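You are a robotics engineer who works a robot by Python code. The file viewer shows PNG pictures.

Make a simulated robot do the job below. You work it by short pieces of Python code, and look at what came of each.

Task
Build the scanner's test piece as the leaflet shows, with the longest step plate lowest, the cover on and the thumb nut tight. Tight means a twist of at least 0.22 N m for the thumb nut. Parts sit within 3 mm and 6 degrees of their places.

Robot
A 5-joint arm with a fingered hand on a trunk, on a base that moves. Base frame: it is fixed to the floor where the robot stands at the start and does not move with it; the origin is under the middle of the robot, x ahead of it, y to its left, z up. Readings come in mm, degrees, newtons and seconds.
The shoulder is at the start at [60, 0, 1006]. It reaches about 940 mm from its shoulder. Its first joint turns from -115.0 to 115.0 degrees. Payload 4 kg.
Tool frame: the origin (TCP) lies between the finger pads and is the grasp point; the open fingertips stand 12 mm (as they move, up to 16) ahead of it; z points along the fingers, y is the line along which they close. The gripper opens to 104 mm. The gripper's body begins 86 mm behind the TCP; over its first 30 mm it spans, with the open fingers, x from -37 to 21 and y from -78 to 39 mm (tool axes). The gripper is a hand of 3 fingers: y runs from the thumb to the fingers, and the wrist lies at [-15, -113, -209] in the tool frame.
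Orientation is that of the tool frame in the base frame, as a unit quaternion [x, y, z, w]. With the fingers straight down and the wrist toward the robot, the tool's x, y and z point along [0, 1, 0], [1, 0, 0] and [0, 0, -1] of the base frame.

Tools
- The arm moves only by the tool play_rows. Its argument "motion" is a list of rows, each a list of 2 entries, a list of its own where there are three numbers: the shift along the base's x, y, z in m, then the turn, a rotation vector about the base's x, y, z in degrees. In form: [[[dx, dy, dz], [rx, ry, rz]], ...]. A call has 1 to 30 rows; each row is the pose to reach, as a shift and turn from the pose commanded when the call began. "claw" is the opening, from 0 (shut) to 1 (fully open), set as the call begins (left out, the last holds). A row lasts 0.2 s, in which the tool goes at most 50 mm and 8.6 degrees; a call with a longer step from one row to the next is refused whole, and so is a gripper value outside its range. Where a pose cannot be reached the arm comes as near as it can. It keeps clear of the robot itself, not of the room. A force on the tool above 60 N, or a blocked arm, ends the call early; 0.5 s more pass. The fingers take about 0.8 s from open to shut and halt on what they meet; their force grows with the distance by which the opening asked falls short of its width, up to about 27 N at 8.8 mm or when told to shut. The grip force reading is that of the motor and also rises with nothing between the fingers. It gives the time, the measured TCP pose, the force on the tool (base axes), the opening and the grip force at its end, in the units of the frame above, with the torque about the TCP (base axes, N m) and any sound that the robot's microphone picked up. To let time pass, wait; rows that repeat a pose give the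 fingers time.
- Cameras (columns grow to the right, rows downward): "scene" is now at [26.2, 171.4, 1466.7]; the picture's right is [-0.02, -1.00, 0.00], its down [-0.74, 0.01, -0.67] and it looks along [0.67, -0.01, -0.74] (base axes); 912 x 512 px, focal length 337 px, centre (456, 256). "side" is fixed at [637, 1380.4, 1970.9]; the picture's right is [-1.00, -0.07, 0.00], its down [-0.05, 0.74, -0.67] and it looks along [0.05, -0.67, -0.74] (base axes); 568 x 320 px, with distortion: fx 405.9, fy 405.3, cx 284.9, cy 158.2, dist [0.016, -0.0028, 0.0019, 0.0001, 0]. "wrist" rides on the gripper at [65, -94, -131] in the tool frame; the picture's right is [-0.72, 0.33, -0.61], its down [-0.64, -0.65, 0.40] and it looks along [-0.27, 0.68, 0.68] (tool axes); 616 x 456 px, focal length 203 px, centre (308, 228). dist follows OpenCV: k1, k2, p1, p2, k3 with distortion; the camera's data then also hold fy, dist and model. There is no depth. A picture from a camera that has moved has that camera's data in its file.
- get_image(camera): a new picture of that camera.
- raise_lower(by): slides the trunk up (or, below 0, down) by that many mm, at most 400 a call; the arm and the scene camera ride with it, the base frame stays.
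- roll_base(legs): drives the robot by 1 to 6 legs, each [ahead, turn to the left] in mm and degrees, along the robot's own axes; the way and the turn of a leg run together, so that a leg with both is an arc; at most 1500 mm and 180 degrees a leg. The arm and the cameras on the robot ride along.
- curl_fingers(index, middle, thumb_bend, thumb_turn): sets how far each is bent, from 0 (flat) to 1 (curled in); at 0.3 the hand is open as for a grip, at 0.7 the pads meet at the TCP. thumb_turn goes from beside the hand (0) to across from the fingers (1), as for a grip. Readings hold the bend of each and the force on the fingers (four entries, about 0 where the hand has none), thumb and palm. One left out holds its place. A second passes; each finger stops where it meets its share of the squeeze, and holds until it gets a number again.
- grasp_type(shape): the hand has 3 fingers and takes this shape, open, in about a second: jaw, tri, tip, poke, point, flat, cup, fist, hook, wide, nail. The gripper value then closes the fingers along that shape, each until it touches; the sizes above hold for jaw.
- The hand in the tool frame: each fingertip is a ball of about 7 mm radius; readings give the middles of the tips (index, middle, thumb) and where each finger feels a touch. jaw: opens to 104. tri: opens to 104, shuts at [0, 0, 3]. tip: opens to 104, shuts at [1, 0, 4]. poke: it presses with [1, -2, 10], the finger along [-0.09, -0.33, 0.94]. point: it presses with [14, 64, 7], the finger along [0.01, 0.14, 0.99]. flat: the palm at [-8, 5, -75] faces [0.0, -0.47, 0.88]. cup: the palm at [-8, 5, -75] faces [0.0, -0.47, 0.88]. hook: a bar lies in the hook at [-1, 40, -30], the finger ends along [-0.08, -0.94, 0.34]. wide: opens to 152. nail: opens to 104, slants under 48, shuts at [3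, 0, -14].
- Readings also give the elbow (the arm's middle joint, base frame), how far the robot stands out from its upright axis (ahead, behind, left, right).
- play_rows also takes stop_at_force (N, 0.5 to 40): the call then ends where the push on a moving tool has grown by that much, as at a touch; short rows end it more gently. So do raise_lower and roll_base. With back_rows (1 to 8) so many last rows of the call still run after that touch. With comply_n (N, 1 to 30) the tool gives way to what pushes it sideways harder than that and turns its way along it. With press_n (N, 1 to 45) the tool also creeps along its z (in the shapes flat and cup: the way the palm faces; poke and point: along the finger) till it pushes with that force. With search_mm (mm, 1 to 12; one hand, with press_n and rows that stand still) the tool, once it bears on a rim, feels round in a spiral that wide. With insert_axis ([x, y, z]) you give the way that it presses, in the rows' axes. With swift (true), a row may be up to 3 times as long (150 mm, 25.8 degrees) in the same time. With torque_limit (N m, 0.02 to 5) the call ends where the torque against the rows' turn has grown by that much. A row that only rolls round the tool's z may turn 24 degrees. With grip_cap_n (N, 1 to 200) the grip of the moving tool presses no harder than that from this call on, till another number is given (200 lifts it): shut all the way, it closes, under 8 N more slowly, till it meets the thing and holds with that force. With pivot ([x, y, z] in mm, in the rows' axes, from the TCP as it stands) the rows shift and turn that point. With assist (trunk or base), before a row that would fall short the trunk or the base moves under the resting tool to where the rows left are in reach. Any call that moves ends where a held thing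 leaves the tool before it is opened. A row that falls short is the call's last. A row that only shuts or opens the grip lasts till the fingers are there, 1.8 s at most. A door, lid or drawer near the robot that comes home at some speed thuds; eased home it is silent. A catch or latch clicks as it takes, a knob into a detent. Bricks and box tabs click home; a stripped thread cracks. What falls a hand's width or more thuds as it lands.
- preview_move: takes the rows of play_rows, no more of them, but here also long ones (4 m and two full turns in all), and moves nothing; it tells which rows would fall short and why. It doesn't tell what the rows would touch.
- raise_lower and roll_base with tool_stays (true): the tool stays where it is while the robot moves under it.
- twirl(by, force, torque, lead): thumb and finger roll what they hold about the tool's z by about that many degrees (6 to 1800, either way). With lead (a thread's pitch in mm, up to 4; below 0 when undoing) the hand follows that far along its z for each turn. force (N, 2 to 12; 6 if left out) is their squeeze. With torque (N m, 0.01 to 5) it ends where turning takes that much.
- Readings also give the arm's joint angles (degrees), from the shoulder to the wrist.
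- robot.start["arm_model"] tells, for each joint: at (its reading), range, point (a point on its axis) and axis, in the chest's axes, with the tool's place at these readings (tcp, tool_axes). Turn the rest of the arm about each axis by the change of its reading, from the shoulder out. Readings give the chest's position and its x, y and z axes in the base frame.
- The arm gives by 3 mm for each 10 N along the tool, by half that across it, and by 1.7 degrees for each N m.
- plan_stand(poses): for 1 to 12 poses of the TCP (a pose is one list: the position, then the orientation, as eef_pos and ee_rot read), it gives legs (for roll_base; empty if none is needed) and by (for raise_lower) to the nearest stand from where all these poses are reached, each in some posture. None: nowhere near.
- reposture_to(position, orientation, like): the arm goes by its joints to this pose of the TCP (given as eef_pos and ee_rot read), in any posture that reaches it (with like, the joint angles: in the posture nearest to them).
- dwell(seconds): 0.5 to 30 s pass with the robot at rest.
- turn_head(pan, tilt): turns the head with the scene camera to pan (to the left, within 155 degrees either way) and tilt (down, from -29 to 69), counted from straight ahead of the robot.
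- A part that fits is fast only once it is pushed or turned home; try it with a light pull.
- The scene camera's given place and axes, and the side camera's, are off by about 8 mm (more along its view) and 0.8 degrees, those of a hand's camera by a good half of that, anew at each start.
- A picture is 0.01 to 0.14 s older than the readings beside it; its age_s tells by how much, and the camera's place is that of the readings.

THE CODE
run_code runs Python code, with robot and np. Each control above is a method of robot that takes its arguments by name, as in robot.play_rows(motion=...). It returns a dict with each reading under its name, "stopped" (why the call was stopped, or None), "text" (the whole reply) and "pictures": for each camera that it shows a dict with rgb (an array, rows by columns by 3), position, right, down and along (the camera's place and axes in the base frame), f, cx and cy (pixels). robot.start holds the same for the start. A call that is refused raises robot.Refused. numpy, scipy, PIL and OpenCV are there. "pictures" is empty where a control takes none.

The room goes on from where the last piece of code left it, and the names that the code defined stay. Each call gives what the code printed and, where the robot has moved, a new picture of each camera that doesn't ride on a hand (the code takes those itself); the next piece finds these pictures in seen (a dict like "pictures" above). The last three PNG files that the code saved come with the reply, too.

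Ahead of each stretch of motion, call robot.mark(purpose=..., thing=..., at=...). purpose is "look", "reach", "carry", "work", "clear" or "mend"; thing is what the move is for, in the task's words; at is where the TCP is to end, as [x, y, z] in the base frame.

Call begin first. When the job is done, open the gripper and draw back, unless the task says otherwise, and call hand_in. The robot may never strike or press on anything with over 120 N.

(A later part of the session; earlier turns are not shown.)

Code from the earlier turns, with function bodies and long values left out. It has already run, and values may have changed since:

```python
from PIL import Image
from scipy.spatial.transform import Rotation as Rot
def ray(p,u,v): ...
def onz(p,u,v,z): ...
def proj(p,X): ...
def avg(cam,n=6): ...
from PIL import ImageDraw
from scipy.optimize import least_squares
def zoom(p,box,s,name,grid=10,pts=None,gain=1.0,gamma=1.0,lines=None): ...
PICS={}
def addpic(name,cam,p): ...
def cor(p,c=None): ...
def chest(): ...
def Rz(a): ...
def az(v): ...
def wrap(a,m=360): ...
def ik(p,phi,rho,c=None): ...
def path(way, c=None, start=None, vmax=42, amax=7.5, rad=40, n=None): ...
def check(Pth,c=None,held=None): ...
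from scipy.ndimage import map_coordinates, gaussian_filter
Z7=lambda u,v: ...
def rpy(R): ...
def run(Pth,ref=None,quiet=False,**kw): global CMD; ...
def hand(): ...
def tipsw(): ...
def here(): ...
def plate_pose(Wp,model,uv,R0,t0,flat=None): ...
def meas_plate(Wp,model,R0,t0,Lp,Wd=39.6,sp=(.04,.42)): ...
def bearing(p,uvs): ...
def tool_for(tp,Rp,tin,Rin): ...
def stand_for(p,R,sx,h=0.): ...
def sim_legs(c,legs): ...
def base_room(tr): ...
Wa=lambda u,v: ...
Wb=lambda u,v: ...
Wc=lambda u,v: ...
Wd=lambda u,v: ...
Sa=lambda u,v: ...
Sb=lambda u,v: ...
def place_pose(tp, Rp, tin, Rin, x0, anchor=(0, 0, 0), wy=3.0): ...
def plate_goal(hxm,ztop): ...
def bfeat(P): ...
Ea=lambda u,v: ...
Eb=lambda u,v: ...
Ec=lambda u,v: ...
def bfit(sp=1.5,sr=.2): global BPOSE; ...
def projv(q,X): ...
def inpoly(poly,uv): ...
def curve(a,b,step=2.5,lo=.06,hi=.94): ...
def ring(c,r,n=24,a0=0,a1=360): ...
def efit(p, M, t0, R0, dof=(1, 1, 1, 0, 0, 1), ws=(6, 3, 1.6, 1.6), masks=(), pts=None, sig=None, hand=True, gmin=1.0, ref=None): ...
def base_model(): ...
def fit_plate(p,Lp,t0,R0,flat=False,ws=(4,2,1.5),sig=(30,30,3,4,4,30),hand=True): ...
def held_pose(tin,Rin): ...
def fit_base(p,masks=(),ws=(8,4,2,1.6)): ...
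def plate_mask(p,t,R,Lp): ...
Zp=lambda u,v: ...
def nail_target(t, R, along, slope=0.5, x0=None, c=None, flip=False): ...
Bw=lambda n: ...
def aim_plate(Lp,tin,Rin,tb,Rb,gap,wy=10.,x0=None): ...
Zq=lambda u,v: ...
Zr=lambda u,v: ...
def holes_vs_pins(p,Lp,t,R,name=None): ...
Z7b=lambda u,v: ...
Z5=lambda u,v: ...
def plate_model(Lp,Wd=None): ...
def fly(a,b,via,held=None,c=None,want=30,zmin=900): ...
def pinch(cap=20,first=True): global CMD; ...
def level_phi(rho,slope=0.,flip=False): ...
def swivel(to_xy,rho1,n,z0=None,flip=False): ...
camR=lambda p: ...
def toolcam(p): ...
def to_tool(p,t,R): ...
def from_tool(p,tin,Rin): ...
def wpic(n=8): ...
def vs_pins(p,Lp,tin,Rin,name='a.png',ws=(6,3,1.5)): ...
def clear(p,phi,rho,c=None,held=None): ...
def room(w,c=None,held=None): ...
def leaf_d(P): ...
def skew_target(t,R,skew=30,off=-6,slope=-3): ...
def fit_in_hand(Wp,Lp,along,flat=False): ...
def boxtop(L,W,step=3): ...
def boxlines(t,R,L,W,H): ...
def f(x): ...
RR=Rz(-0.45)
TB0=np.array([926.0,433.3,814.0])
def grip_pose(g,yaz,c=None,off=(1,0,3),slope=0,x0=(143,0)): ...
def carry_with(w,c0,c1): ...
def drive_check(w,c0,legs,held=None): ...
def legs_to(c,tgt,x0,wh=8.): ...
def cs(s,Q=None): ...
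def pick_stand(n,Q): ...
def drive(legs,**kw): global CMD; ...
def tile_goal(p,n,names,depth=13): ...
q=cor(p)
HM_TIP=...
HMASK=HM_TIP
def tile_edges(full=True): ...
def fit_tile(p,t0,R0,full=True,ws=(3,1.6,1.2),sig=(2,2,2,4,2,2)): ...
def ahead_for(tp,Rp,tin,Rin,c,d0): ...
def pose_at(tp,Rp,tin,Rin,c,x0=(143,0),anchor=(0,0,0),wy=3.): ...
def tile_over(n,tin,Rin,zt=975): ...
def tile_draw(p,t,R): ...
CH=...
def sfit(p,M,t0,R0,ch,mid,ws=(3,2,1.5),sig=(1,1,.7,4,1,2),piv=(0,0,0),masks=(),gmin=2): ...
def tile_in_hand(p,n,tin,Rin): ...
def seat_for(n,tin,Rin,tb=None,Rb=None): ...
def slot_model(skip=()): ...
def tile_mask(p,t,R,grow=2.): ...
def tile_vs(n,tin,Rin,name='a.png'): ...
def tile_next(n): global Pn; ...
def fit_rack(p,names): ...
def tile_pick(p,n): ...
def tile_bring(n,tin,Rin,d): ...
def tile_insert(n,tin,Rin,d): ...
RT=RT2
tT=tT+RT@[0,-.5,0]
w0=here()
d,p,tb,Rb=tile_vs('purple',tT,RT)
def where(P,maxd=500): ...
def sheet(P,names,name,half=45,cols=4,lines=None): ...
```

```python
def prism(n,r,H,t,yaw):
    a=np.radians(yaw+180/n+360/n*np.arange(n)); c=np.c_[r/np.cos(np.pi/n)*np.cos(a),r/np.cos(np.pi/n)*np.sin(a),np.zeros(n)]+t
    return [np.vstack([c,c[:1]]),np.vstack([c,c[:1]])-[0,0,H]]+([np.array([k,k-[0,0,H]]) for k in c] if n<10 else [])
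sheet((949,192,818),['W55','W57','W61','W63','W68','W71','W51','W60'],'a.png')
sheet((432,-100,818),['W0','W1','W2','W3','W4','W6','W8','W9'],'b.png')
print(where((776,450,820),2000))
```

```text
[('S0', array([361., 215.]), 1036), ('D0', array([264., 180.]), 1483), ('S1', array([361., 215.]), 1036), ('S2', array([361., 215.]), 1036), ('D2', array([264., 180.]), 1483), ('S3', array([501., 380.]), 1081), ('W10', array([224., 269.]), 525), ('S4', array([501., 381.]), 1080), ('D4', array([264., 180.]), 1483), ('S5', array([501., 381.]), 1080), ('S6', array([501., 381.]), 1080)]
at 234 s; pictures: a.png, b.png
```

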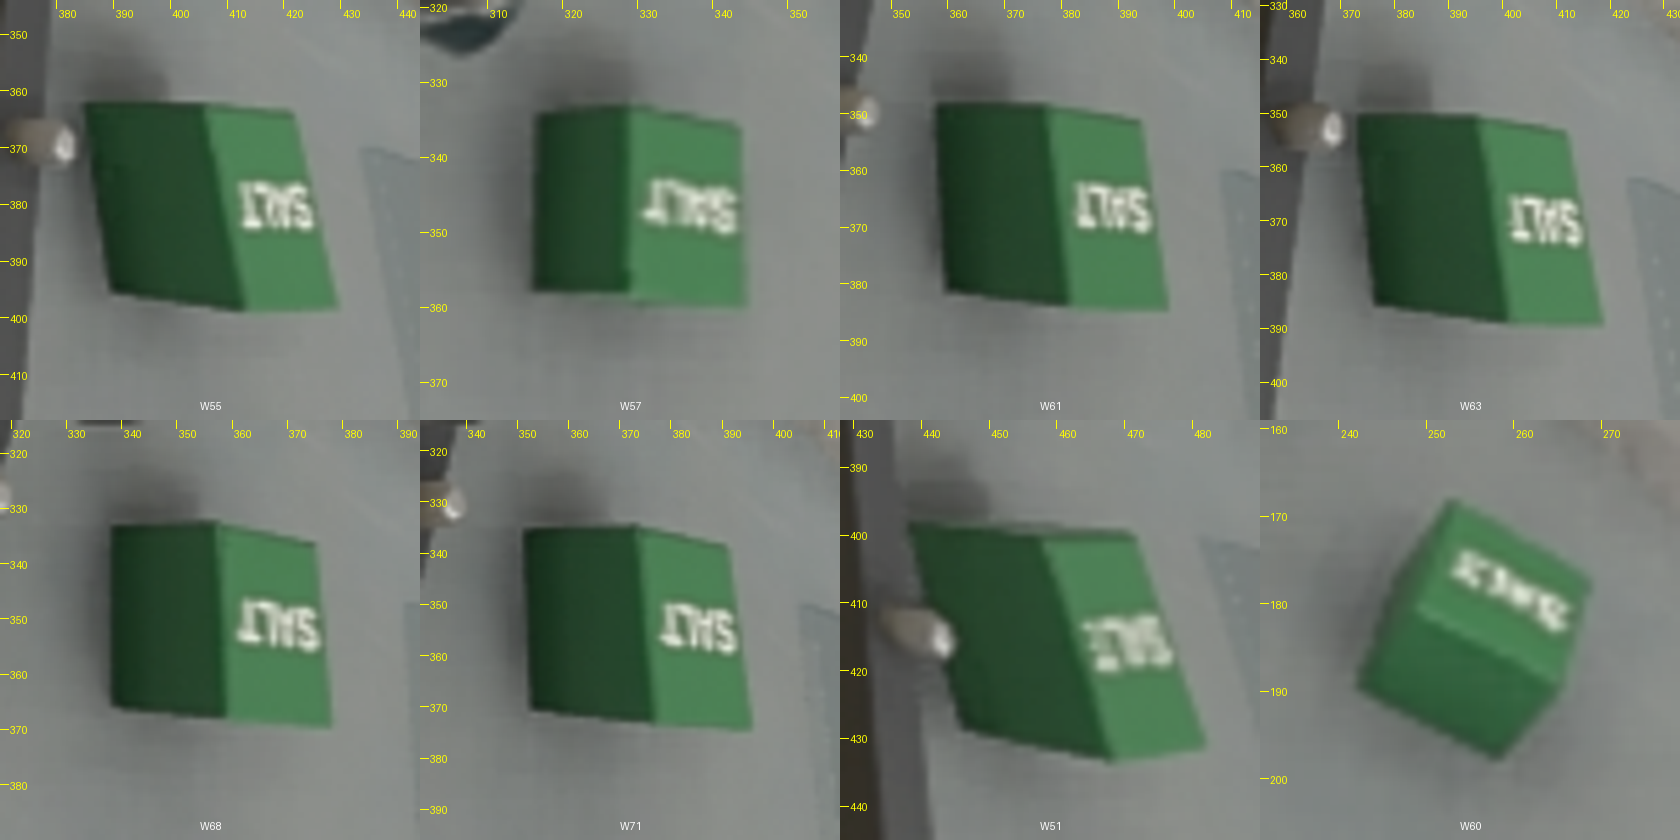

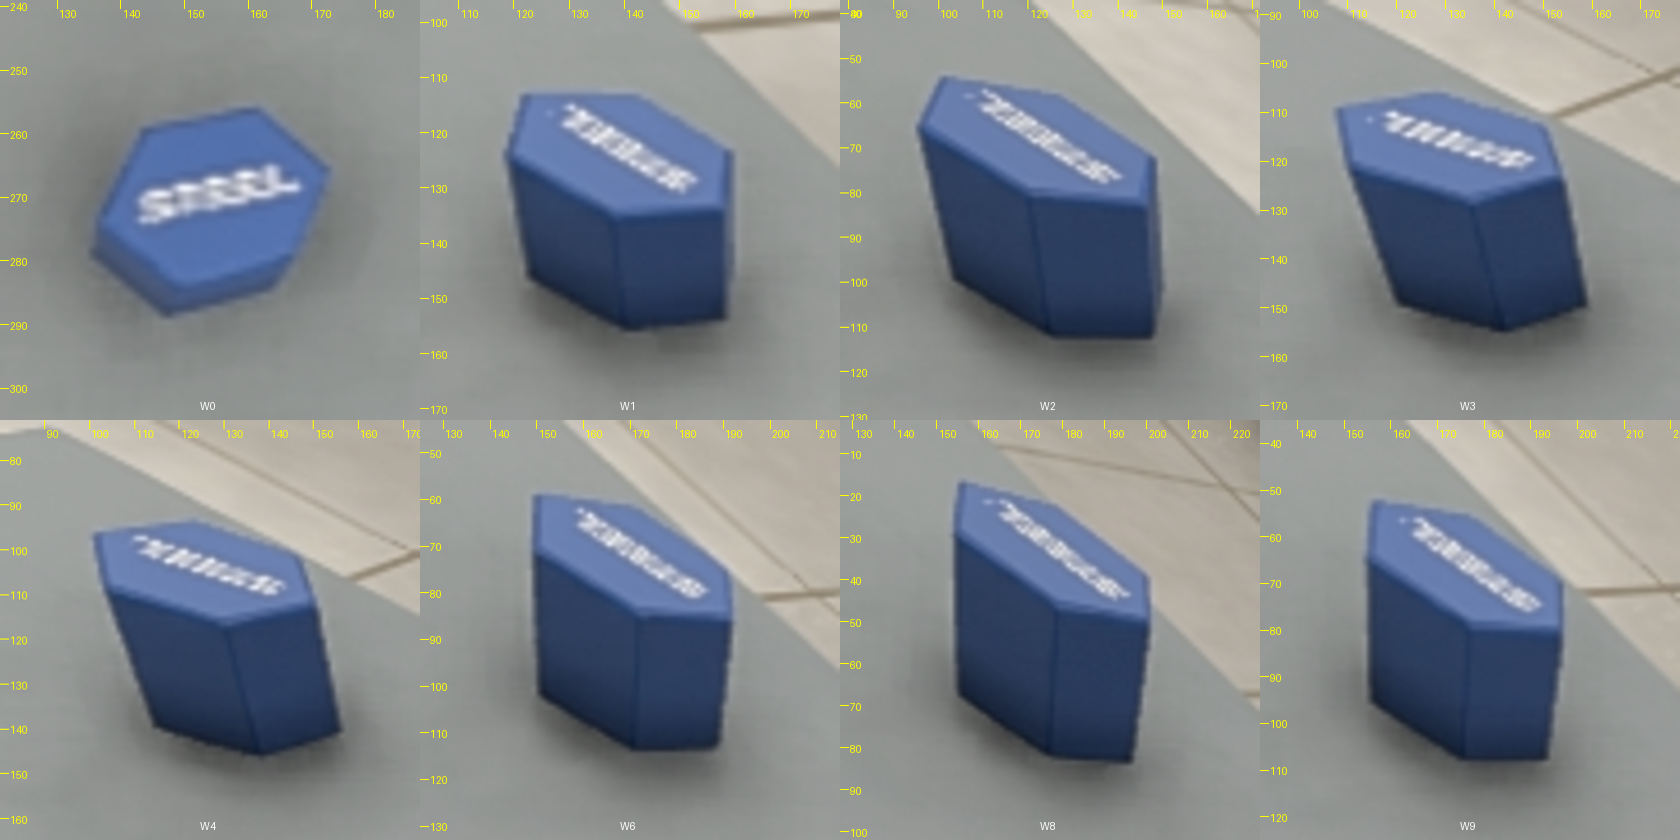

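```python
from scipy.spatial import ConvexHull
def pverts(n,r,H,ch=1.0):
    a=np.radians(180/n+360/n*np.arange(n)); u=np.c_[np.cos(a),np.sin(a),np.zeros(n)]/np.cos(np.pi/n)
    return np.vstack([u*(r-ch),u*r-[0,0,ch],u*r-[0,0,H-ch],u*(r-ch)-[0,0,H]])
def sil_pts(p,V,w,masks=(),hand=True,gmin=2.5,ch=None):
    q=cor(p); U=projv(q,V); h=ConvexHull(U).vertices; out=[]; img=gaussian_filter(p['rgb'].astype(float),(.5,.5,0)); mid=U[h].mean(0)
    for i,j in zip(h,np.roll(h,-1)):
        L=np.linalg.norm(U[j]-U[i]); n=int(L/1.5)
        if L<1.2: continue
        T_=(U[j]-U[i])/L; N=np.array([-T_[1],T_[0]]); N*=np.sign((mid-U[i])@N)
        for k in ([.5] if n<3 else np.linspace(0,1,n+2)[1:-1]):
            u=U[i]+k*(U[j]-U[i])
            if not(w+2<u[0]<img.shape[1]-w-2 and w+2<u[1]<img.shape[0]-w-2) or any(inpoly(m,u[None])[0] for m in list(masks)+([HMASK] if hand else [])): continue
            s=np.arange(-w-1,w+1.01,.2); P=u+s[:,None]*N-.5; Vv=np.stack([map_coordinates(img[...,c],[P[:,1],P[:,0]],order=1) for c in range(3)],-1); D=np.gradient(gaussian_filter(Vv,(2,0)),axis=0)/.2
            G=np.linalg.norm(D,axis=1)
            if ch is not None: G=G*(D@np.array(ch)>0)
            m=(G*(np.abs(s)<=w)*np.exp(-.5*(s/(1.2*w))**2)).argmax()
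            if G[m]<gmin: continue
            wt=np.clip(G-.7*G[m],0,None)*(np.abs(s-s[m])<1.1); out.append((i,j,u+N*(wt@s/wt.sum()),N,k))
    return out
def sil_res(p,V,S):
    U=projv(cor(p),V); r=[]
    for i,j,e,N,k in S:
        T_=U[j]-U[i]; n=np.array([-T_[1],T_[0]])/np.linalg.norm(T_); r.append((e-U[i])@n)
    return np.array(r)
def multi_fit(names,n,x0,ch,ws=(4,2,1.5),hand=False):
    x=np.r_[x0,np.zeros(3*len(names))]; V=lambda x,j:pverts(n,x[4],x[5])@Rz(x[3]).T+x[:3]+x[6+3*j:9+3*j]
    for w in ws:
        S=[sil_pts(PICS[m],V(x,j),w,hand=hand,ch=ch) for j,m in enumerate(names)]
        f=lambda x:np.r_[np.concatenate([sil_res(PICS[m],V(x,j),S[j]) for j,m in enumerate(names)]),x[6:]*.4,(x[2]-x[5]-800)*.5]
        so=least_squares(f,x,loss='soft_l1',f_scale=.4); x=so.x
    print(x[:6],np.median(np.abs(so.fun)).round(2)); return x[:6]
GC=multi_fit(['W55','W57','W61','W63','W68','W71','W60'],4,[949.3,192.5,832.5,14,16.5,32.5],CH['green'])
best=None
q=cor(PICS['W0']); c1,c2=onz(q,(136.3,274.5),832.5),onz(q,(172.8,265.3),832.5); yh=az(np.array(c2)-np.array(c1))+30; print(c1,c2,yh)
BH=multi_fit(['W0','W1','W2','W3','W4','W6','W9'],6,[431.8,-100.3,832.7,yh,17,32.5],CH['blue'])
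sheet((949,192,818),['W55','W57','W71','W60'],'a.png',lines=prism(4,GC[4],GC[5],GC[:3],GC[3]))
sheet((432,-100,818),['W0','W1','W4','W9'],'b.png',lines=prism(6,BH[4],BH[5],BH[:3],BH[3]))
s=addpic('S7','scene',avg('scene',10)); zoom(PICS['S0'],(240,130,440,280),7,'c.png',grid=0,gamma=.9)
```

```text
[950.9  190.55 831.93  18.87  16.97  31.69] 0.11
Traceback (most recent call last):
  File "code102", line 35, in <module>
    q=cor(PICS['W0']); c1,c2=onz(q,(136.3,274.5),832.5),onz(q,(172.8,265.3),832.5); yh=az(np.array(c2)-np.array(c1))+30; print(c1,c2,yh)
                             ~~~^^^^^^^^^^^^^^^^^^^^^^^
TypeError: onz() missing 1 required positional argument: 'z'
at 234 s; pictures: none, as the robot has not moved
```

```python
q=cor(PICS['W0']); c1,c2=onz(q,136.3,274.5,832.5),onz(q,172.8,265.3,832.5); yh=az(np.array(c2)-np.array(c1))+30; print(c1,c2,yh)
BH=multi_fit(['W0','W1','W2','W3','W4','W6','W9'],6,[431.8,-100.3,832.7,yh,17,32.5],CH['blue'])
sheet((949,192,818),['W55','W57','W71','W60'],'a.png',lines=prism(4,GC[4],GC[5],GC[:3],GC[3]))
sheet((432,-100,818),['W0','W1','W4','W9'],'b.png',lines=prism(6,BH[4],BH[5],BH[:3],BH[3]))
s=addpic('S7','scene',avg('scene',10)); zoom(PICS['S0'],(240,130,440,280),7,'c.png',grid=0,gamma=.9)
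```

```text
[424.73 -82.4  832.5 ] [ 438.44 -119.12  832.5 ] -39.52289791439698
[ 431.02 -100.67  832.3   -42.08   16.88   32.31] 0.09
at 234 s; pictures: a.png, b.png, c.png
```

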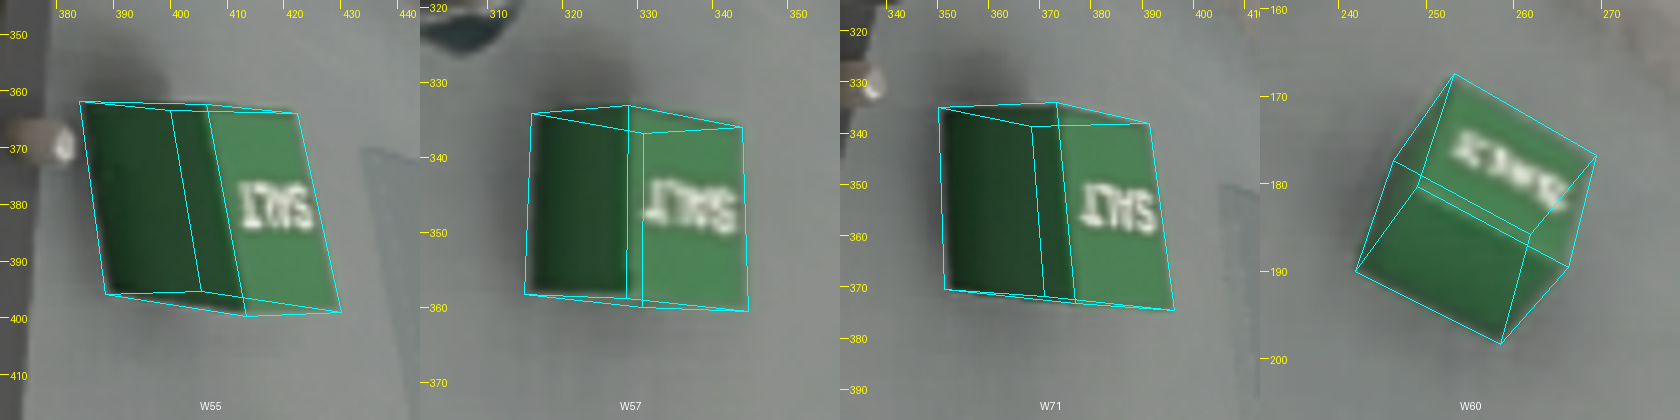

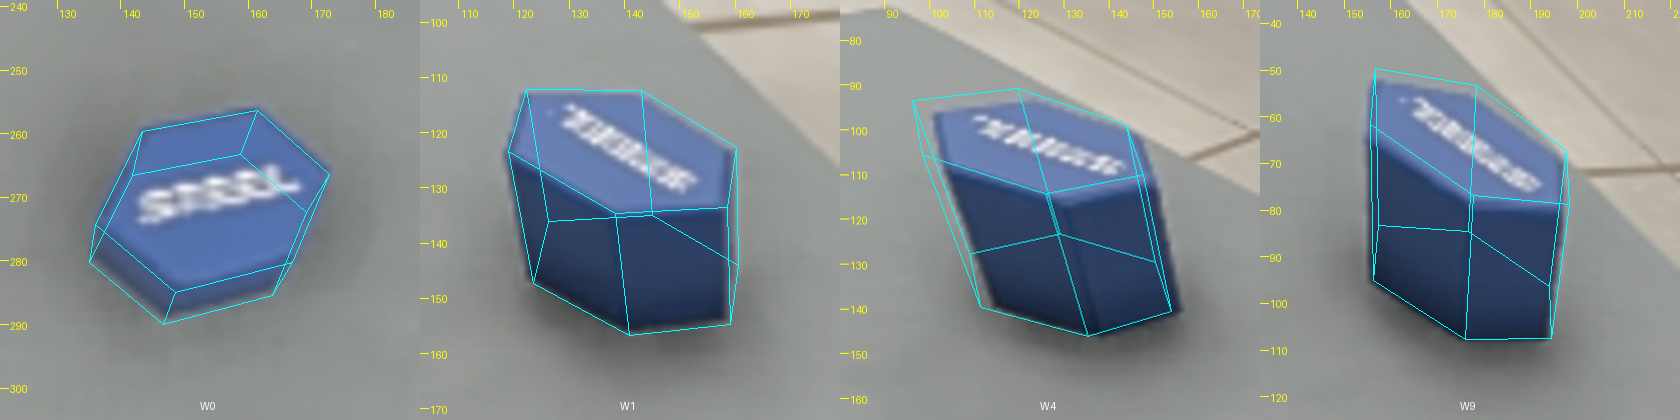

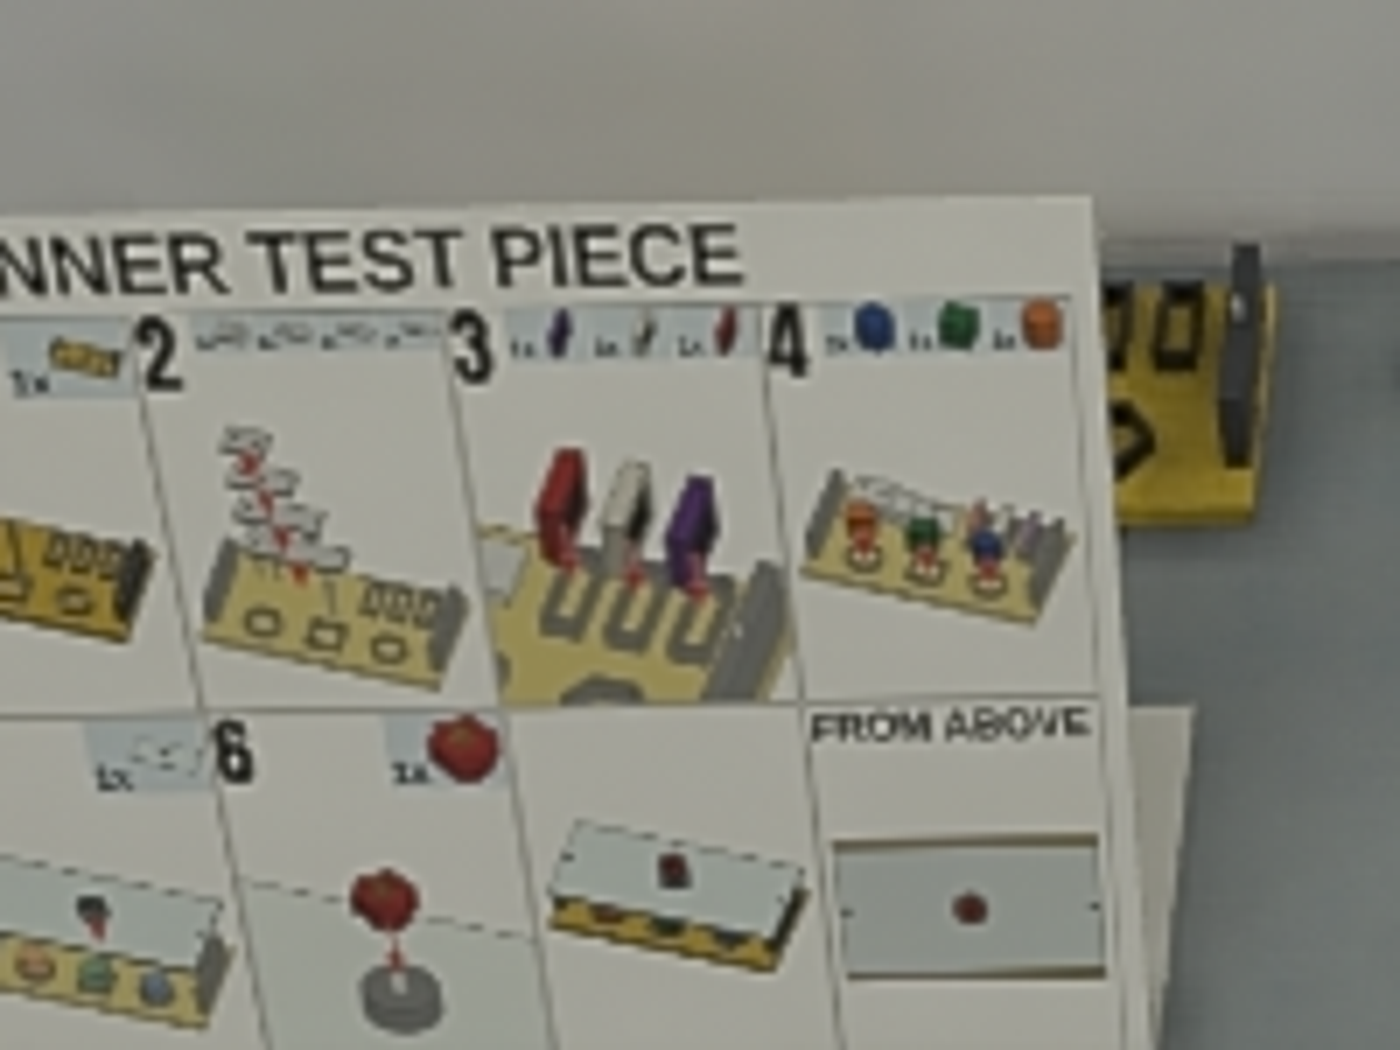

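```python
def grid_on(p,xp,ys,zs):
    q=cor(p); pt,Rt=toolcam(p); W=lambda v:pt+Rt@np.array(v,float)
    return [projv(q,np.array([W((xp,y,z)) for z in (zs[0],zs[-1])])) for y in ys]+[projv(q,np.array([W((xp,y,z)) for y in (ys[0],ys[-1])])) for z in zs]
def onx(p,uv,xp):
    q=cor(p); pt,Rt=toolcam(p); o=Rt.T@(q['position']-pt); d=Rt.T@ray(q,*uv)[1] if isinstance(ray(q,*uv),tuple) else Rt.T@ray(q,*uv); return o+d*(xp-o[0])/d[0]
zoom(PICS['W67'],(295,175,395,275),11,'a.png',grid=10,gamma=.55,lines=grid_on(PICS['W67'],3,[20,40,60],[0,-20,-40,-60,-80]))
zoom(PICS['W65'],(295,175,395,275),11,'b.png',grid=10,gamma=.55,lines=grid_on(PICS['W65'],3,[20,40,60],[0,-20,-40,-60,-80]))
d7=avg('side',12); zoom(d7,(185,110,265,185),14,'c.png',grid=10,gamma=.7)
```

```text
at 234 s; pictures: a.png, b.png, c.png
```

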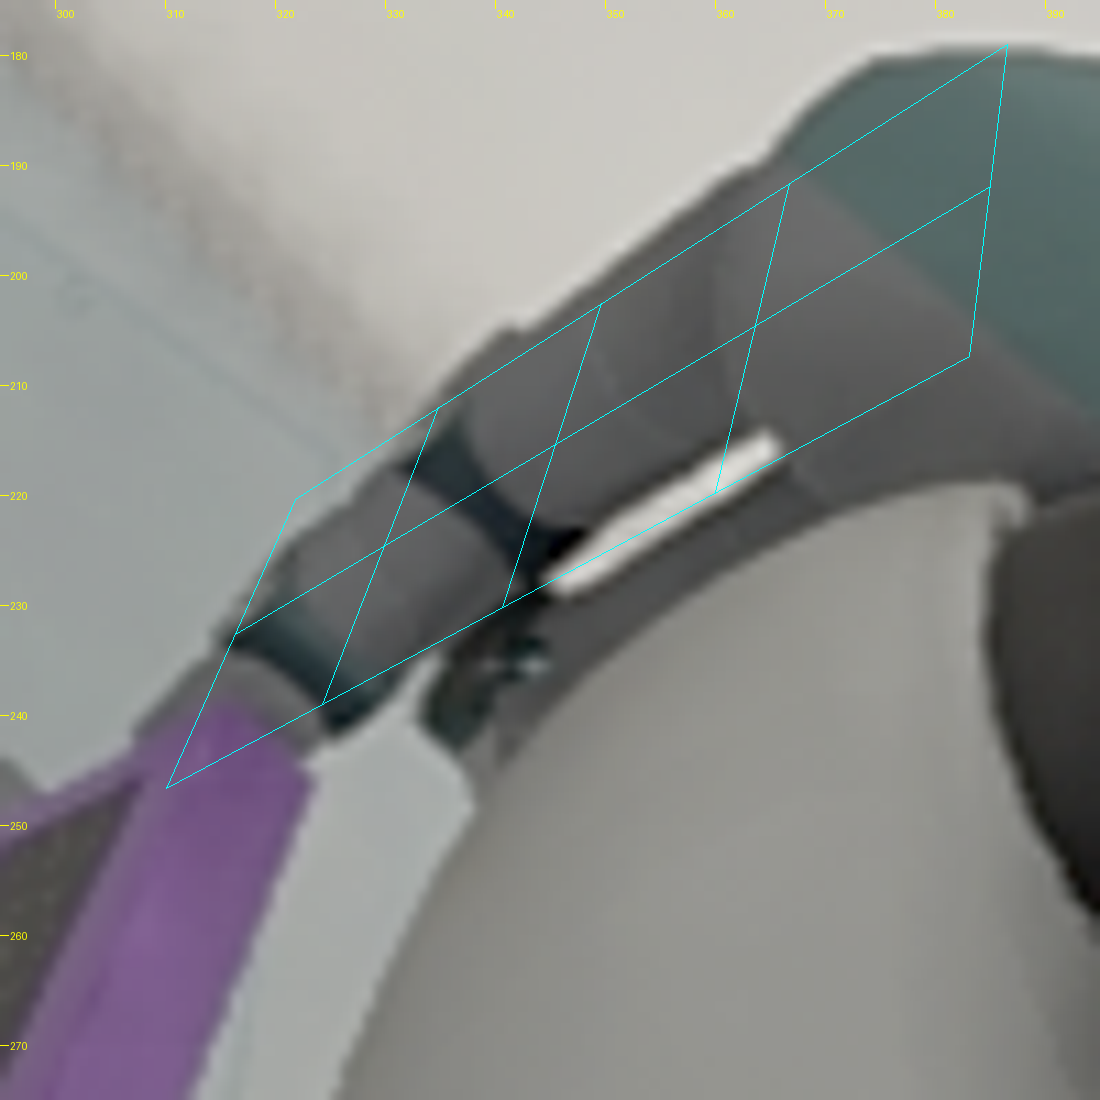

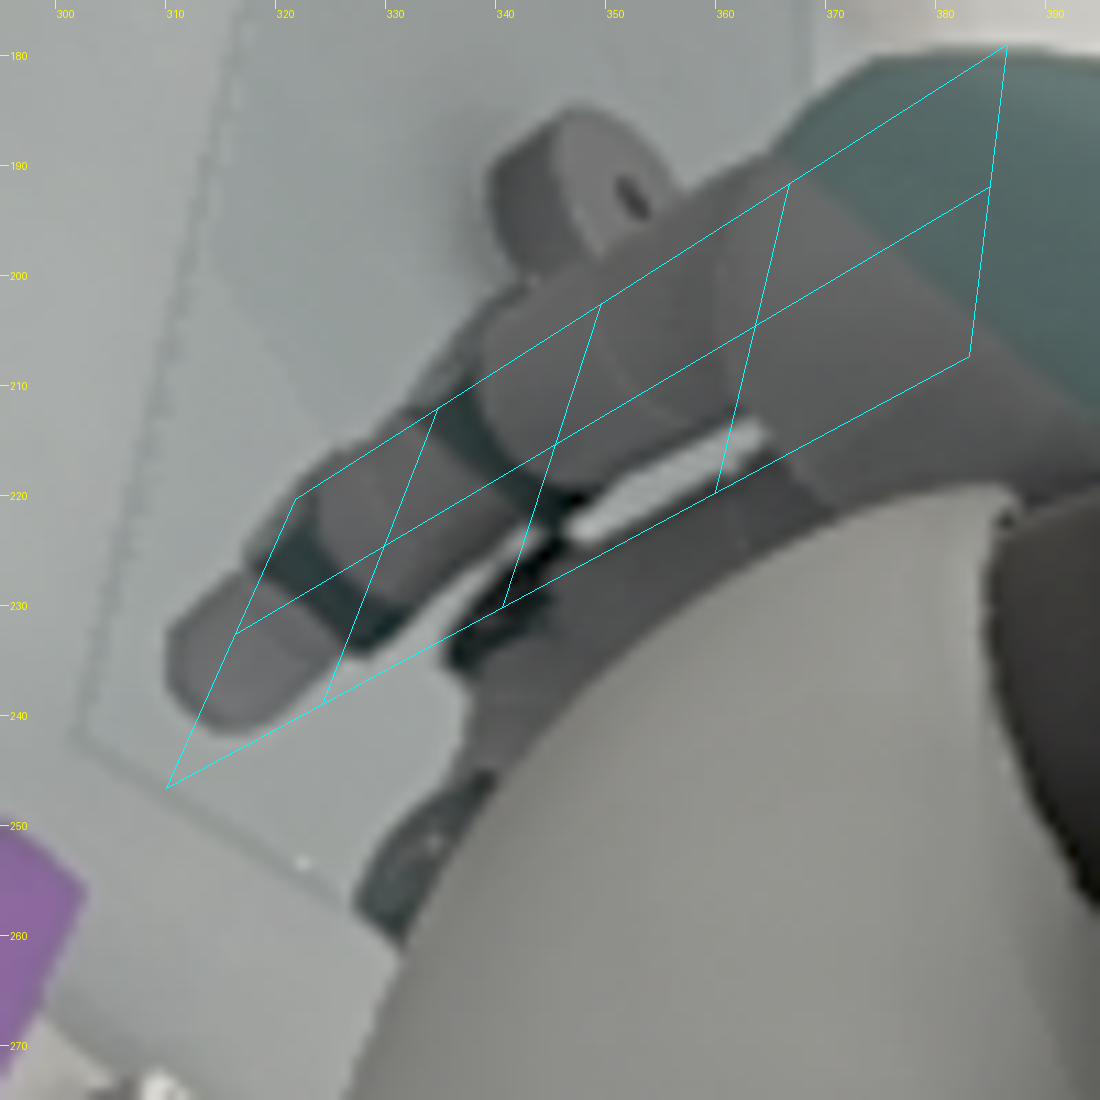

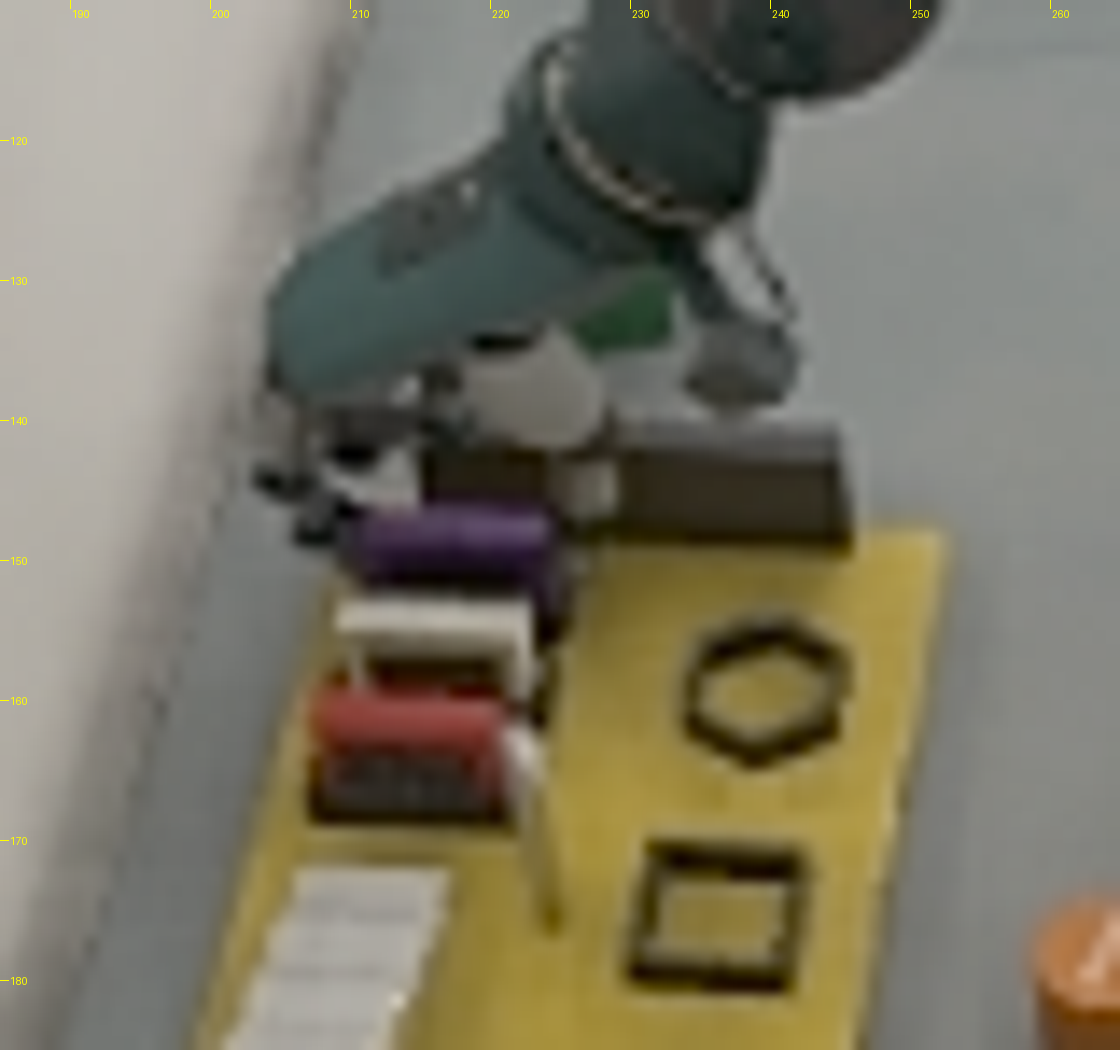

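```python
SOCK={'orange':np.array([-44.9,79.8,0]),'green':np.array([-44.9,0,0]),'blue':np.array([-44.9,-79.8,0])}
def cst(sx,sy,h=0.,z=1350.): return (sx-60*np.cos(np.radians(h)),sy-60*np.sin(np.radians(h)),z,h)
def rep(name,w,c):
    q,R,al,ok=ik(w[:3],w[3],w[4],c); print('  ',name,w.round(1),'al',round(al,1),'lean',round(np.degrees(np.arcsin(R[2,0])),1),clear(w[:3],w[3],w[4],c),q.round())
for s_ in [(280,337,52),(280,150,13),(425,150,0),(405,215,0),(425,563,10),(300,600,52),(400,627,20)]:
    c=cst(*s_); print(s_)
    for n in('green','blue'): rep(n+' socket',grip_pose(TB0+RR@SOCK[n]+[0,0,23],-.45,c),c)
    for y in (18.9,): rep('green pick',grip_pose(GC[:3]-[0,0,9],y,c),c)
    for ph in (143,153,163):
        w=np.r_[775.7,450.5,826,ph,0]; rep('orange pick',w,c)
```

```text
(280, 337, 52)
   green socket [881.1 432.4 839.9 142.6   9.4] al 7.1 lean 5.7 (30, 'fore', True) [ 45.  80.  81. -18.   9.]
   blue socket [880.5 352.8 840.  143.    0.6] al 0.0 lean 0.4 (31, 'fore', True) [ 52.  80.  82. -19.   1.]
   green pick [950.8 190.9 826.1 135.8 -39.2] al -11.4 lean -26.1 (50, 'fing_wall', True) [ 63.  91.  59. -14. -39.]
   orange pick [775.7 450.5 826.  143.    0. ] al 11.2 lean 0.0 (-39, 'wristball', True) [ 41.  77. 100. -34.   0.]
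   orange pick [775.7 450.5 826.  153.    0. ] al 11.2 lean 0.0 (-20, 'fore', True) [ 41.  76.  95. -18.   0.]
   orange pick [775.7 450.5 826.  163.    0. ] al 11.2 lean 0.0 (5, 'thumb', True) [41. 77. 87. -1.  0.]
(280, 150, 13)
   green socket [881.1 431.7 839.5 139.2  29.2] al 22.5 lean 18.6 (18, 'fore', True) [ -9.  86.  69. -15.  29.]
   blue socket [880.5 352.2 839.7 141.1  21. ] al 16.2 lean 13.0 (27, 'fore', True) [ -3.  83.  76. -17.  21.]
   green pick [951.  190.2 826.1 141.3 -19.8] al 3.2 lean -12.2 (50, 'fing_wall', True) [ 10.  89.  60.  -8. -20.]
   orange pick [775.7 450.5 826.  143.    0. ] al 29.7 lean 0.0 (-33, 'fore', True) [-17.  81.  85. -22.   0.]
   orange pick [775.7 450.5 826.  153.    0. ] al 29.7 lean 0.0 (-13, 'fore', True) [-17.  81.  78.  -6.   0.]
   orange pick [775.7 450.5 826.  163.    0. ] al 29.7 lean 0.0 (10, 'thumb', True) [-17.  83.  68.  12.   0.]
(425, 150, 0)
   green socket [881.1 431.5 839.3 136.7  36.8] al 28.1 lean 24.2 (40, 'fore', True) [-28.  79.  99. -42.  37.]
   blue socket [880.5 352.  839.6 139.9  26.7] al 20.5 lean 16.8 (46, 'fore', True) [-21.  77. 105. -42.  27.]
   green pick [951.  190.2 826.1 141.5 -18.7] al 4.0 lean -11.5 (49, 'fing_wall', True) [ -4.  78.  96. -33. -19.]
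   orange pick [775.7 450.5 826.  143.    0. ] al 38.7 lean 0.0 (-25, 'fore', True) [-39.  77. 108. -42.   0.]
   orange pick [775.7 450.5 826.  153.    0. ] al 38.7 lean 0.0 (-11, 'cam', True) [-39.  74. 104. -25.   0.]
   orange pick [775.7 450.5 826.  163.    0. ] al 38.7 lean 0.0 (13, 'cam', True) [-39.  74.  97.  -8.   0.]
(405, 215, 0)
   green socket [881.1 431.8 839.6 139.6  27.6] al 21.2 lean 17.4 (41, 'fore', True) [-21.  77. 101. -38.  28.]
   blue socket [880.5 352.3 839.8 141.7  17.2] al 13.2 lean 10.6 (43, 'fore', True) [-13.  76. 105. -39.  17.]
   green pick [950.9 190.5 826.1 139.8 -26.9] al -2.3 lean -17.0 (50, 'fing_wall', True) [  2.  79.  93. -33. -27.]
   orange pick [775.7 450.5 826.  143.    0. ] al 30.5 lean 0.0 (-34, 'fore', True) [-30.  77. 111. -45.   0.]
   orange pick [775.7 450.5 826.  153.    0. ] al 30.5 lean 0.0 (-9, 'cam', True) [-30.  74. 108. -29.   0.]
   orange pick [775.7 450.5 826.  163.    0. ] al 30.5 lean 0.0 (11, 'thumb', True) [-30.  73. 102. -12.   0.]
(425, 563, 10)
   green socket [881.1 433.3 840.1 141.3 -19.8] al -16.1 lean -12.2 (46, 'fore', True) [ 26.  75. 108. -42. -20.]
   blue socket [880.5 353.9 840.2 138.9 -30.2] al -24.1 lean -19.3 (44, 'fore', True) [ 34.  76. 104. -41. -30.]
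   green pick [950.1 192.9 824.9 105.8 -77.7] al -32.4 lean -70.1 (-13, 'cam_tab', True) [ 42. 100.  71. -65. -78.]
   orange pick [775.7 450.5 826.  143.    0. ] al -20.1 lean 0.0 (-40, 'wristball', True) [ 30.  78. 121. -57.   0.]
   orange pick [775.7 450.5 826.  153.    0. ] al -20.1 lean 0.0 (-20, 'fore', True) [ 30.  74. 119. -40.   0.]
   orange pick [775.7 450.5 826.  163.    0. ] al -20.1 lean 0.0 (7, 'thumb', True) [ 30.  72. 114. -23.   0.]
(300, 600, 52)
   green socket [881.1 433.3 840.1 141.3 -19.9] al -16.2 lean -12.3 (33, 'fore', True) [ 68.  80.  82. -20. -20.]
   blue socket [880.5 353.8 840.2 139.4 -28.3] al -22.7 lean -17.9 (28, 'fore', True) [ 75.  82.  76. -19. -28.]
   green pick [950.2 192.5 825.3 113.8 -70.6] al -30.0 lean -59.6 (-32, 'fore', True) [ 82. 113.  26. -25. -71.]
   orange pick [775.7 450.5 826.  143.    0. ] al -19.2 lean 0.0 (-40, 'wristball', True) [ 71.  77. 101. -36.   0.]
   orange pick [775.7 450.5 826.  153.    0. ] al -19.2 lean 0.0 (-25, 'fore', True) [ 71.  76.  97. -19.   0.]
   orange pick [775.7 450.5 826.  163.    0. ] al -19.2 lean 0.0 (7, 'thumb', True) [71. 76. 89. -2.  0.]
(400, 627, 20)
   green socket [881.1 433.6 840.2 139.8 -26.9] al -21.6 lean -17.0 (43, 'fore', True) [ 42.  76. 101. -37. -27.]
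   blue socket [880.5 354.2 840.1 136.9 -36.3] al -28.7 lean -23.9 (39, 'fore', True) [ 49.  78.  95. -36. -36.]
   green pick [950.  193.4 823.9  88.8 -90.9] al -35.3 lean -88.5 (-68, 'cam_tab', True) [ 55. 126.  24. -61. -91.]
   orange pick [775.7 450.5 826.  143.    0. ] al -27.2 lean 0.0 (-38, 'wristball', True) [ 47.  77. 115. -49.   0.]
   orange pick [775.7 450.5 826.  153.    0. ] al -27.2 lean 0.0 (-19, 'fore', True) [ 47.  74. 112. -33.   0.]
   orange pick [775.7 450.5 826.  163.    0. ] al -27.2 lean 0.0 (9, 'thumb', True) [ 47.  73. 106. -16.   0.]
at 234 s; pictures: none, as the robot has not moved
```

```python
def hand_caps(yi=22.):
    # finger capsules of the tip pinch in the tool frame, index tip at y=yi
    k=(yi-22)
    return [((0,yi,4),(1.5,30+.75*k,-13),8),((1.5,30+.75*k,-13),(3.5,39+.45*k,-31),9.5),((3.5,39+.45*k,-31),(8,42,-68),10.5),((-10,42,-68),(-10,25,-38),10),((-10,25,-38),(-9,2,-40),9)]
def stud_room(w,c,yi=22.):
    R=ik(w[:3],w[3],w[4],c)[1]; out=[]
    for a,b,r in hand_caps(yi):
        P=w[:3]+(np.array(a)+np.linspace(0,1,20)[:,None]*(np.array(b)-np.array(a)))@R.T-TB0
        out.append(np.hypot(np.maximum(0,np.hypot(P[:,0],P[:,1])-4),np.maximum(0,P[:,2]-74.4)).min()-r)
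    return np.round(out,1)
print('middle PIP',onx(PICS['W67'],(338,234),-10),'index PIP',onx(PICS['W67'],(339,219),3.5),'DIP',onx(PICS['W67'],(323,235),1.5))
Bst=cst(425,548,0)
GOFF,GD,GS=5.5,8.5,6.
wB=grip_pose(TB0+RR@(SOCK['green']+[0,GOFF,32-GD]),-.45,Bst,off=(0,1,3.3),slope=GS); rep('place',wB,Bst); print(stud_room(wB,Bst,23),stud_room(wB,Bst,29))
gG=GC[:3]+Rz(GC[3])@[0,GOFF,-GD]; wG=grip_pose(gG,GC[3],off=(0,1,3.3),slope=GS); rep('pick',wG,chest())
w0=here(); Pth=path([w0+[0,0,52,0,0],np.r_[wG[0],wG[1]+35,905,wG[3],wG[4]+8],wG+[0,0,28,0,0]],start=w0+[0,0,2,0,0],rad=35,vmax=38); ok,rm=check(Pth); assert ok and rm>15
robot.mark(purpose='clear',thing='purple tile',at=[float(w0[0]),float(w0[1]),float(w0[2]+50)])
run([w0+[0,0,dz,0,0] for dz in (0,.5,2)],claw=62/104); DONE=['red','white','purple']
robot.mark(purpose='reach',thing='green plug',at=[float(v) for v in wG[:3]])
run(np.vstack([Pth,Pth[-1:]])); hand()
def plug_fit(p,n,t0,R0,ch,dof=(1,1,0,0,0,1),r=17.,H=32.,ws=(4,2,1.5),masks=(),sig=None,piv=(0,0,0)):
    V0=pverts(n,r,H); dof=np.array(dof,bool); x=np.zeros(dof.sum()); piv=np.array(piv,float)
    def un(x):
        v=np.zeros(6); v[dof]=x; R=R0@Rot.from_rotvec(np.radians(v[3:])).as_matrix(); return t0+R0@(piv+v[:3])-R@piv,R
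    for w in ws:
        t,R=un(x); S=sil_pts(p,V0@R.T+t,w,masks=masks,ch=ch)
        def f(x):
            t,R=un(x); e=sil_res(p,V0@R.T+t,S); e=np.sign(e)*np.sqrt(np.log1p((e/.6)**2))*.6
            return e if sig is None else np.r_[e,x/np.array(sig)[dof]*.6]
        so=least_squares(f,x); x=so.x
    return (*un(x),(round(float(np.median(np.abs(so.fun))),2),len(S),x.round(2)),[s[2] for s in S])
def plug_lines(p,n,t,R,r=17.,H=32.): return [projv(cor(p),l@R.T+t) for l in prism(n,r,H,np.zeros(3),0)]
p=wpic(); t,R,e,E=plug_fit(p,4,np.r_[GC[:2],832],Rz(GC[3]),CH['green']); print(t,rpy(R),e)
zoom(p,(150,150,400,350),5,'a.png',grid=20,gamma=.7,lines=plug_lines(p,4,t,R),pts=E)
```

```text
middle PIP [-10.    39.74 -18.59] index PIP [  3.5   39.36 -32.61] DIP [  1.5   31.06 -12.21]
   place [879.8 439.8 840.6 135.6 -16.8] al -13.9 lean -11.7 (25, 'fore', True) [ 14.  77. 111. -52. -17.]
[ 7.8  5.2  4.3  8.1 12.8] [ 4.2  2.7  3.1  8.1 12.8]
   pick [947.4 196.8 826.2 129.3 -38.2] al -10.9 lean -28.6 (44, 'fore', True) [ 63.  91.  64. -25. -38.]
rows 8 all reachable True least room (29, 'fing_wall') at [969.17 324.63 856.23 143.07  -2.08] end q [ 62.77  85.81  69.4  -25.9  -38.17]
t 235.9 p [967.1 323.5 840.4] yaz -0.7 slopes x -1.2 y -0.4 q [54.  89.3 55.1 -1.1 -1.9] F [0.4, -0.2, -0.2] w 63.3 g 0.1 stop None 
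  off command [-2.07 -1.13 -0.1 ] [ 0.03  0.31 -0.25]
t 237.9 p [946.4 196.7 854.3] yaz 18.9 slopes x -28.5 y 5.9 q [ 62.8  85.5  69.8 -25.9 -38.2] F [0.7, 0.1, 0.3] w 63.3 g 0.1 stop None 
  off command [-0.98 -0.13  0.09] [0.06 0.12 0.05]
  shape tip bend [0.45, 0.93, 0.46, 1.0] ff [0.0, 0.0, 0.0, 0.1, 0.0, 0.1] tips [[0.2, 37.9, 4.5], [-8.3, -2.9, -46.6], [1.0, -39.0, 2.7]] []
[950.19 191.96 832.  ] [19.21  0.    0.  ] (0.16, 92, array([-0.21,  1.56,  0.34]))
at 238 s; pictures: scene, side, a.png
```

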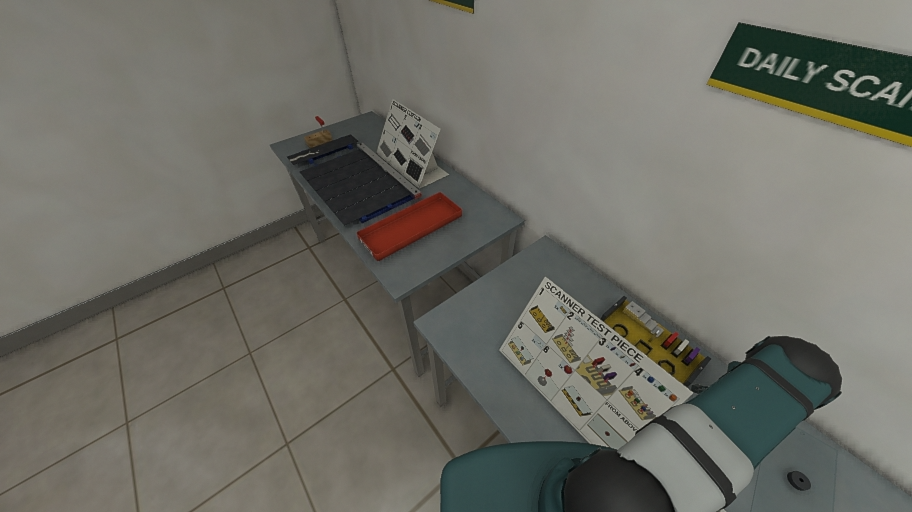

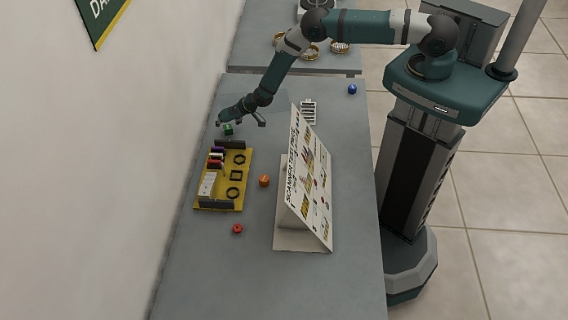

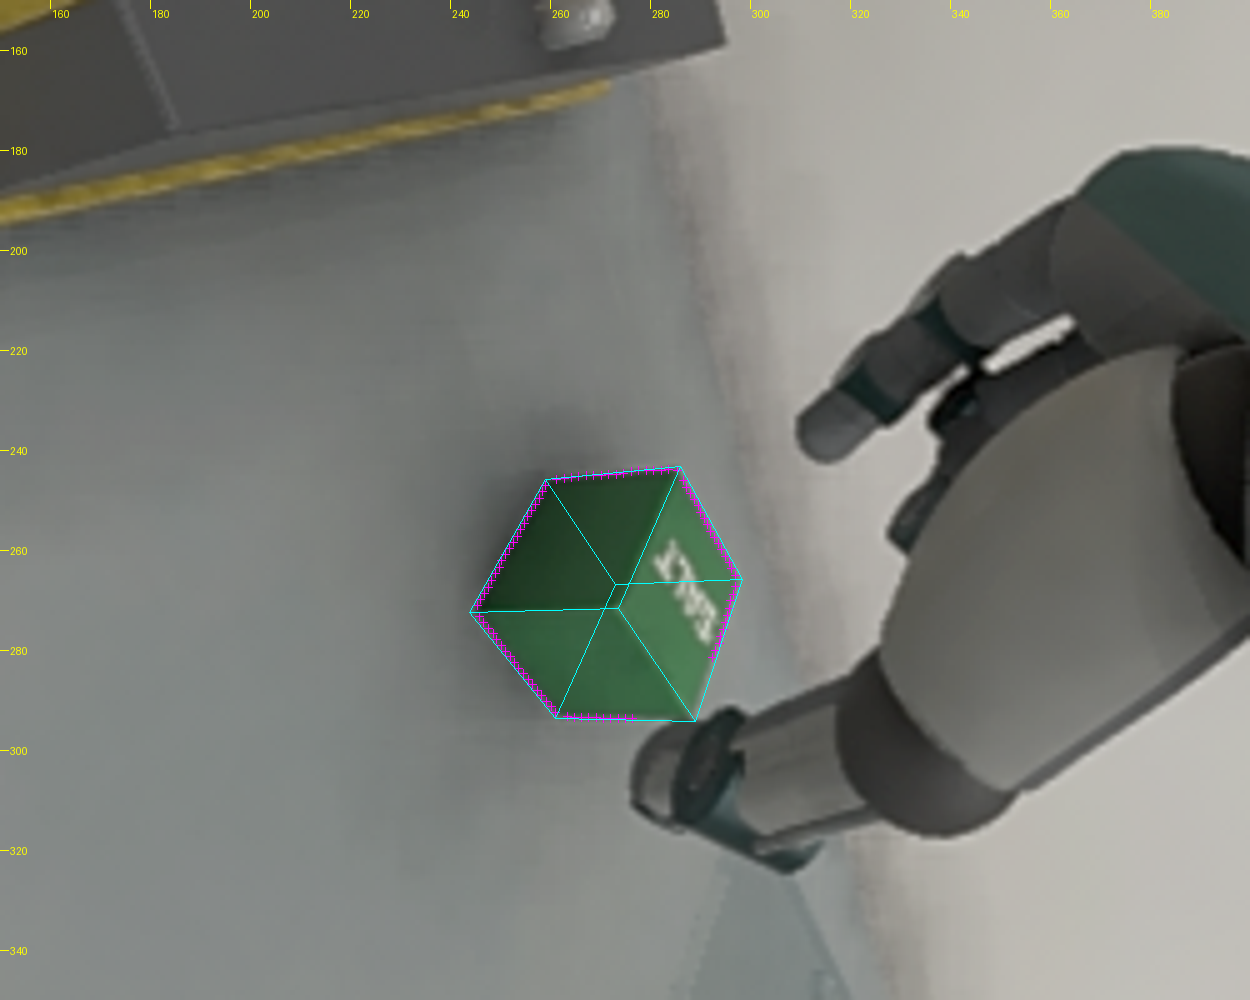

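```python
def rel_goal(p,wp):
    pt,Rt=toolcam(p); out=np.array(wp,float); out[:3]+=here()[:3]-pt; return out
tG,RG=t,R
wG=rel_goal(p,grip_pose(tG+RG@[0,GOFF,-GD],az(RG[:,0]),off=(0,1,3.3),slope=GS)); print(wG)
run(path([wG+[0,0,15,0,0],wG],start=here(),vmax=16,rad=8),claw=50/104)
run([wG]*2,claw=0,grip_cap_n=8); hand(); print(tipsw())
p=wpic(); t,R,e,E=plug_fit(p,4,tG,RG,CH['green']); print(t,rpy(R),e,'in tool',to_tool(p,t,R)[0])
zoom(p,(240,210,360,330),8,'a.png',grid=20,gamma=.7,lines=plug_lines(p,4,t,R),pts=E)
def swivel2(centre,yaz1,n,slope,off=(0,0,3.3)):
    # the pinch line keeps its height and slope and turns about the upright through 'centre'
    w0=here(); R0_=ik(w0[:3],*w0[3:])[1]; g0=w0[:3]+R0_@np.array(off,float); y0=az(R0_[:,1]); c3=np.r_[centre[:2],g0[2]]; out=[]; x=w0[3:]
    for k in np.linspace(0,1,n+1)[1:]:
        s=k*k*(3-2*k)*.6+.4*k; dy=wrap(yaz1-y0)*s; w=grip_pose(c3+Rz(dy)@(g0-c3),y0+dy,off=off,slope=slope,x0=x); x=w[3:]; out.append(w)
    return np.array(out)
Sw=swivel2(t+here()[:3]-toolcam(p)[0],2.2,6,GS); print(Sw)
```

```text
[947.95 197.52 826.67 129.17 -38.48]
t 239.3 p [948.3 196.1 825.8] yaz 19.2 slopes x -28.7 y 5.8 q [ 62.7  90.5  64.4 -25.6 -38.4] F [0.5, -1.2, -0.8] w 49.7 g 0.1 stop None 
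  off command [ 0.35 -1.42 -0.87] [0.13 0.24 0.01]
t 240.8 p [948.3 196.1 825.8] yaz 19.2 slopes x -28.7 y 5.8 q [ 62.7  90.5  64.3 -25.6 -38.4] F [-0.2, 0.1, 0.3] w 29.5 g 7.9 stop None 
  off command [ 0.35 -1.42 -0.87] [0.13 0.24 0.01]
  shape tip bend [0.59, 0.95, 0.58, 1.0] ff [7.2, 0.0, 0.1, 0.0, 7.2, 0.0] tips [[-0.6, 19.8, 4.1], [-8.4, -2.9, -50.3], [0.8, -24.1, 3.8]] ['touch: [[0.0, 16.0, 4.3], -, [-0.1, -19.2, 3.7]]']
[[968.04 200.31 824.52]
 [935.43 209.5  873.38]
 [926.38 187.29 819.66]]
[951.44 189.45 832.  ] [19.24  0.    0.  ] (0.2, 71, array([ 0.35, -2.77,  0.03])) in tool [-10.46   1.81   0.05]
[[948.25 197.55 826.72 130.21 -36.07]
 [948.72 197.58 826.8  131.65 -32.28]
 [949.28 197.59 826.88 133.08 -27.87]
 [949.82 197.58 826.94 134.25 -23.54]
 [950.27 197.54 826.98 135.05 -19.93]
 [950.54 197.5  827.   135.47 -17.69]]
at 241 s; pictures: scene, side, a.png
```

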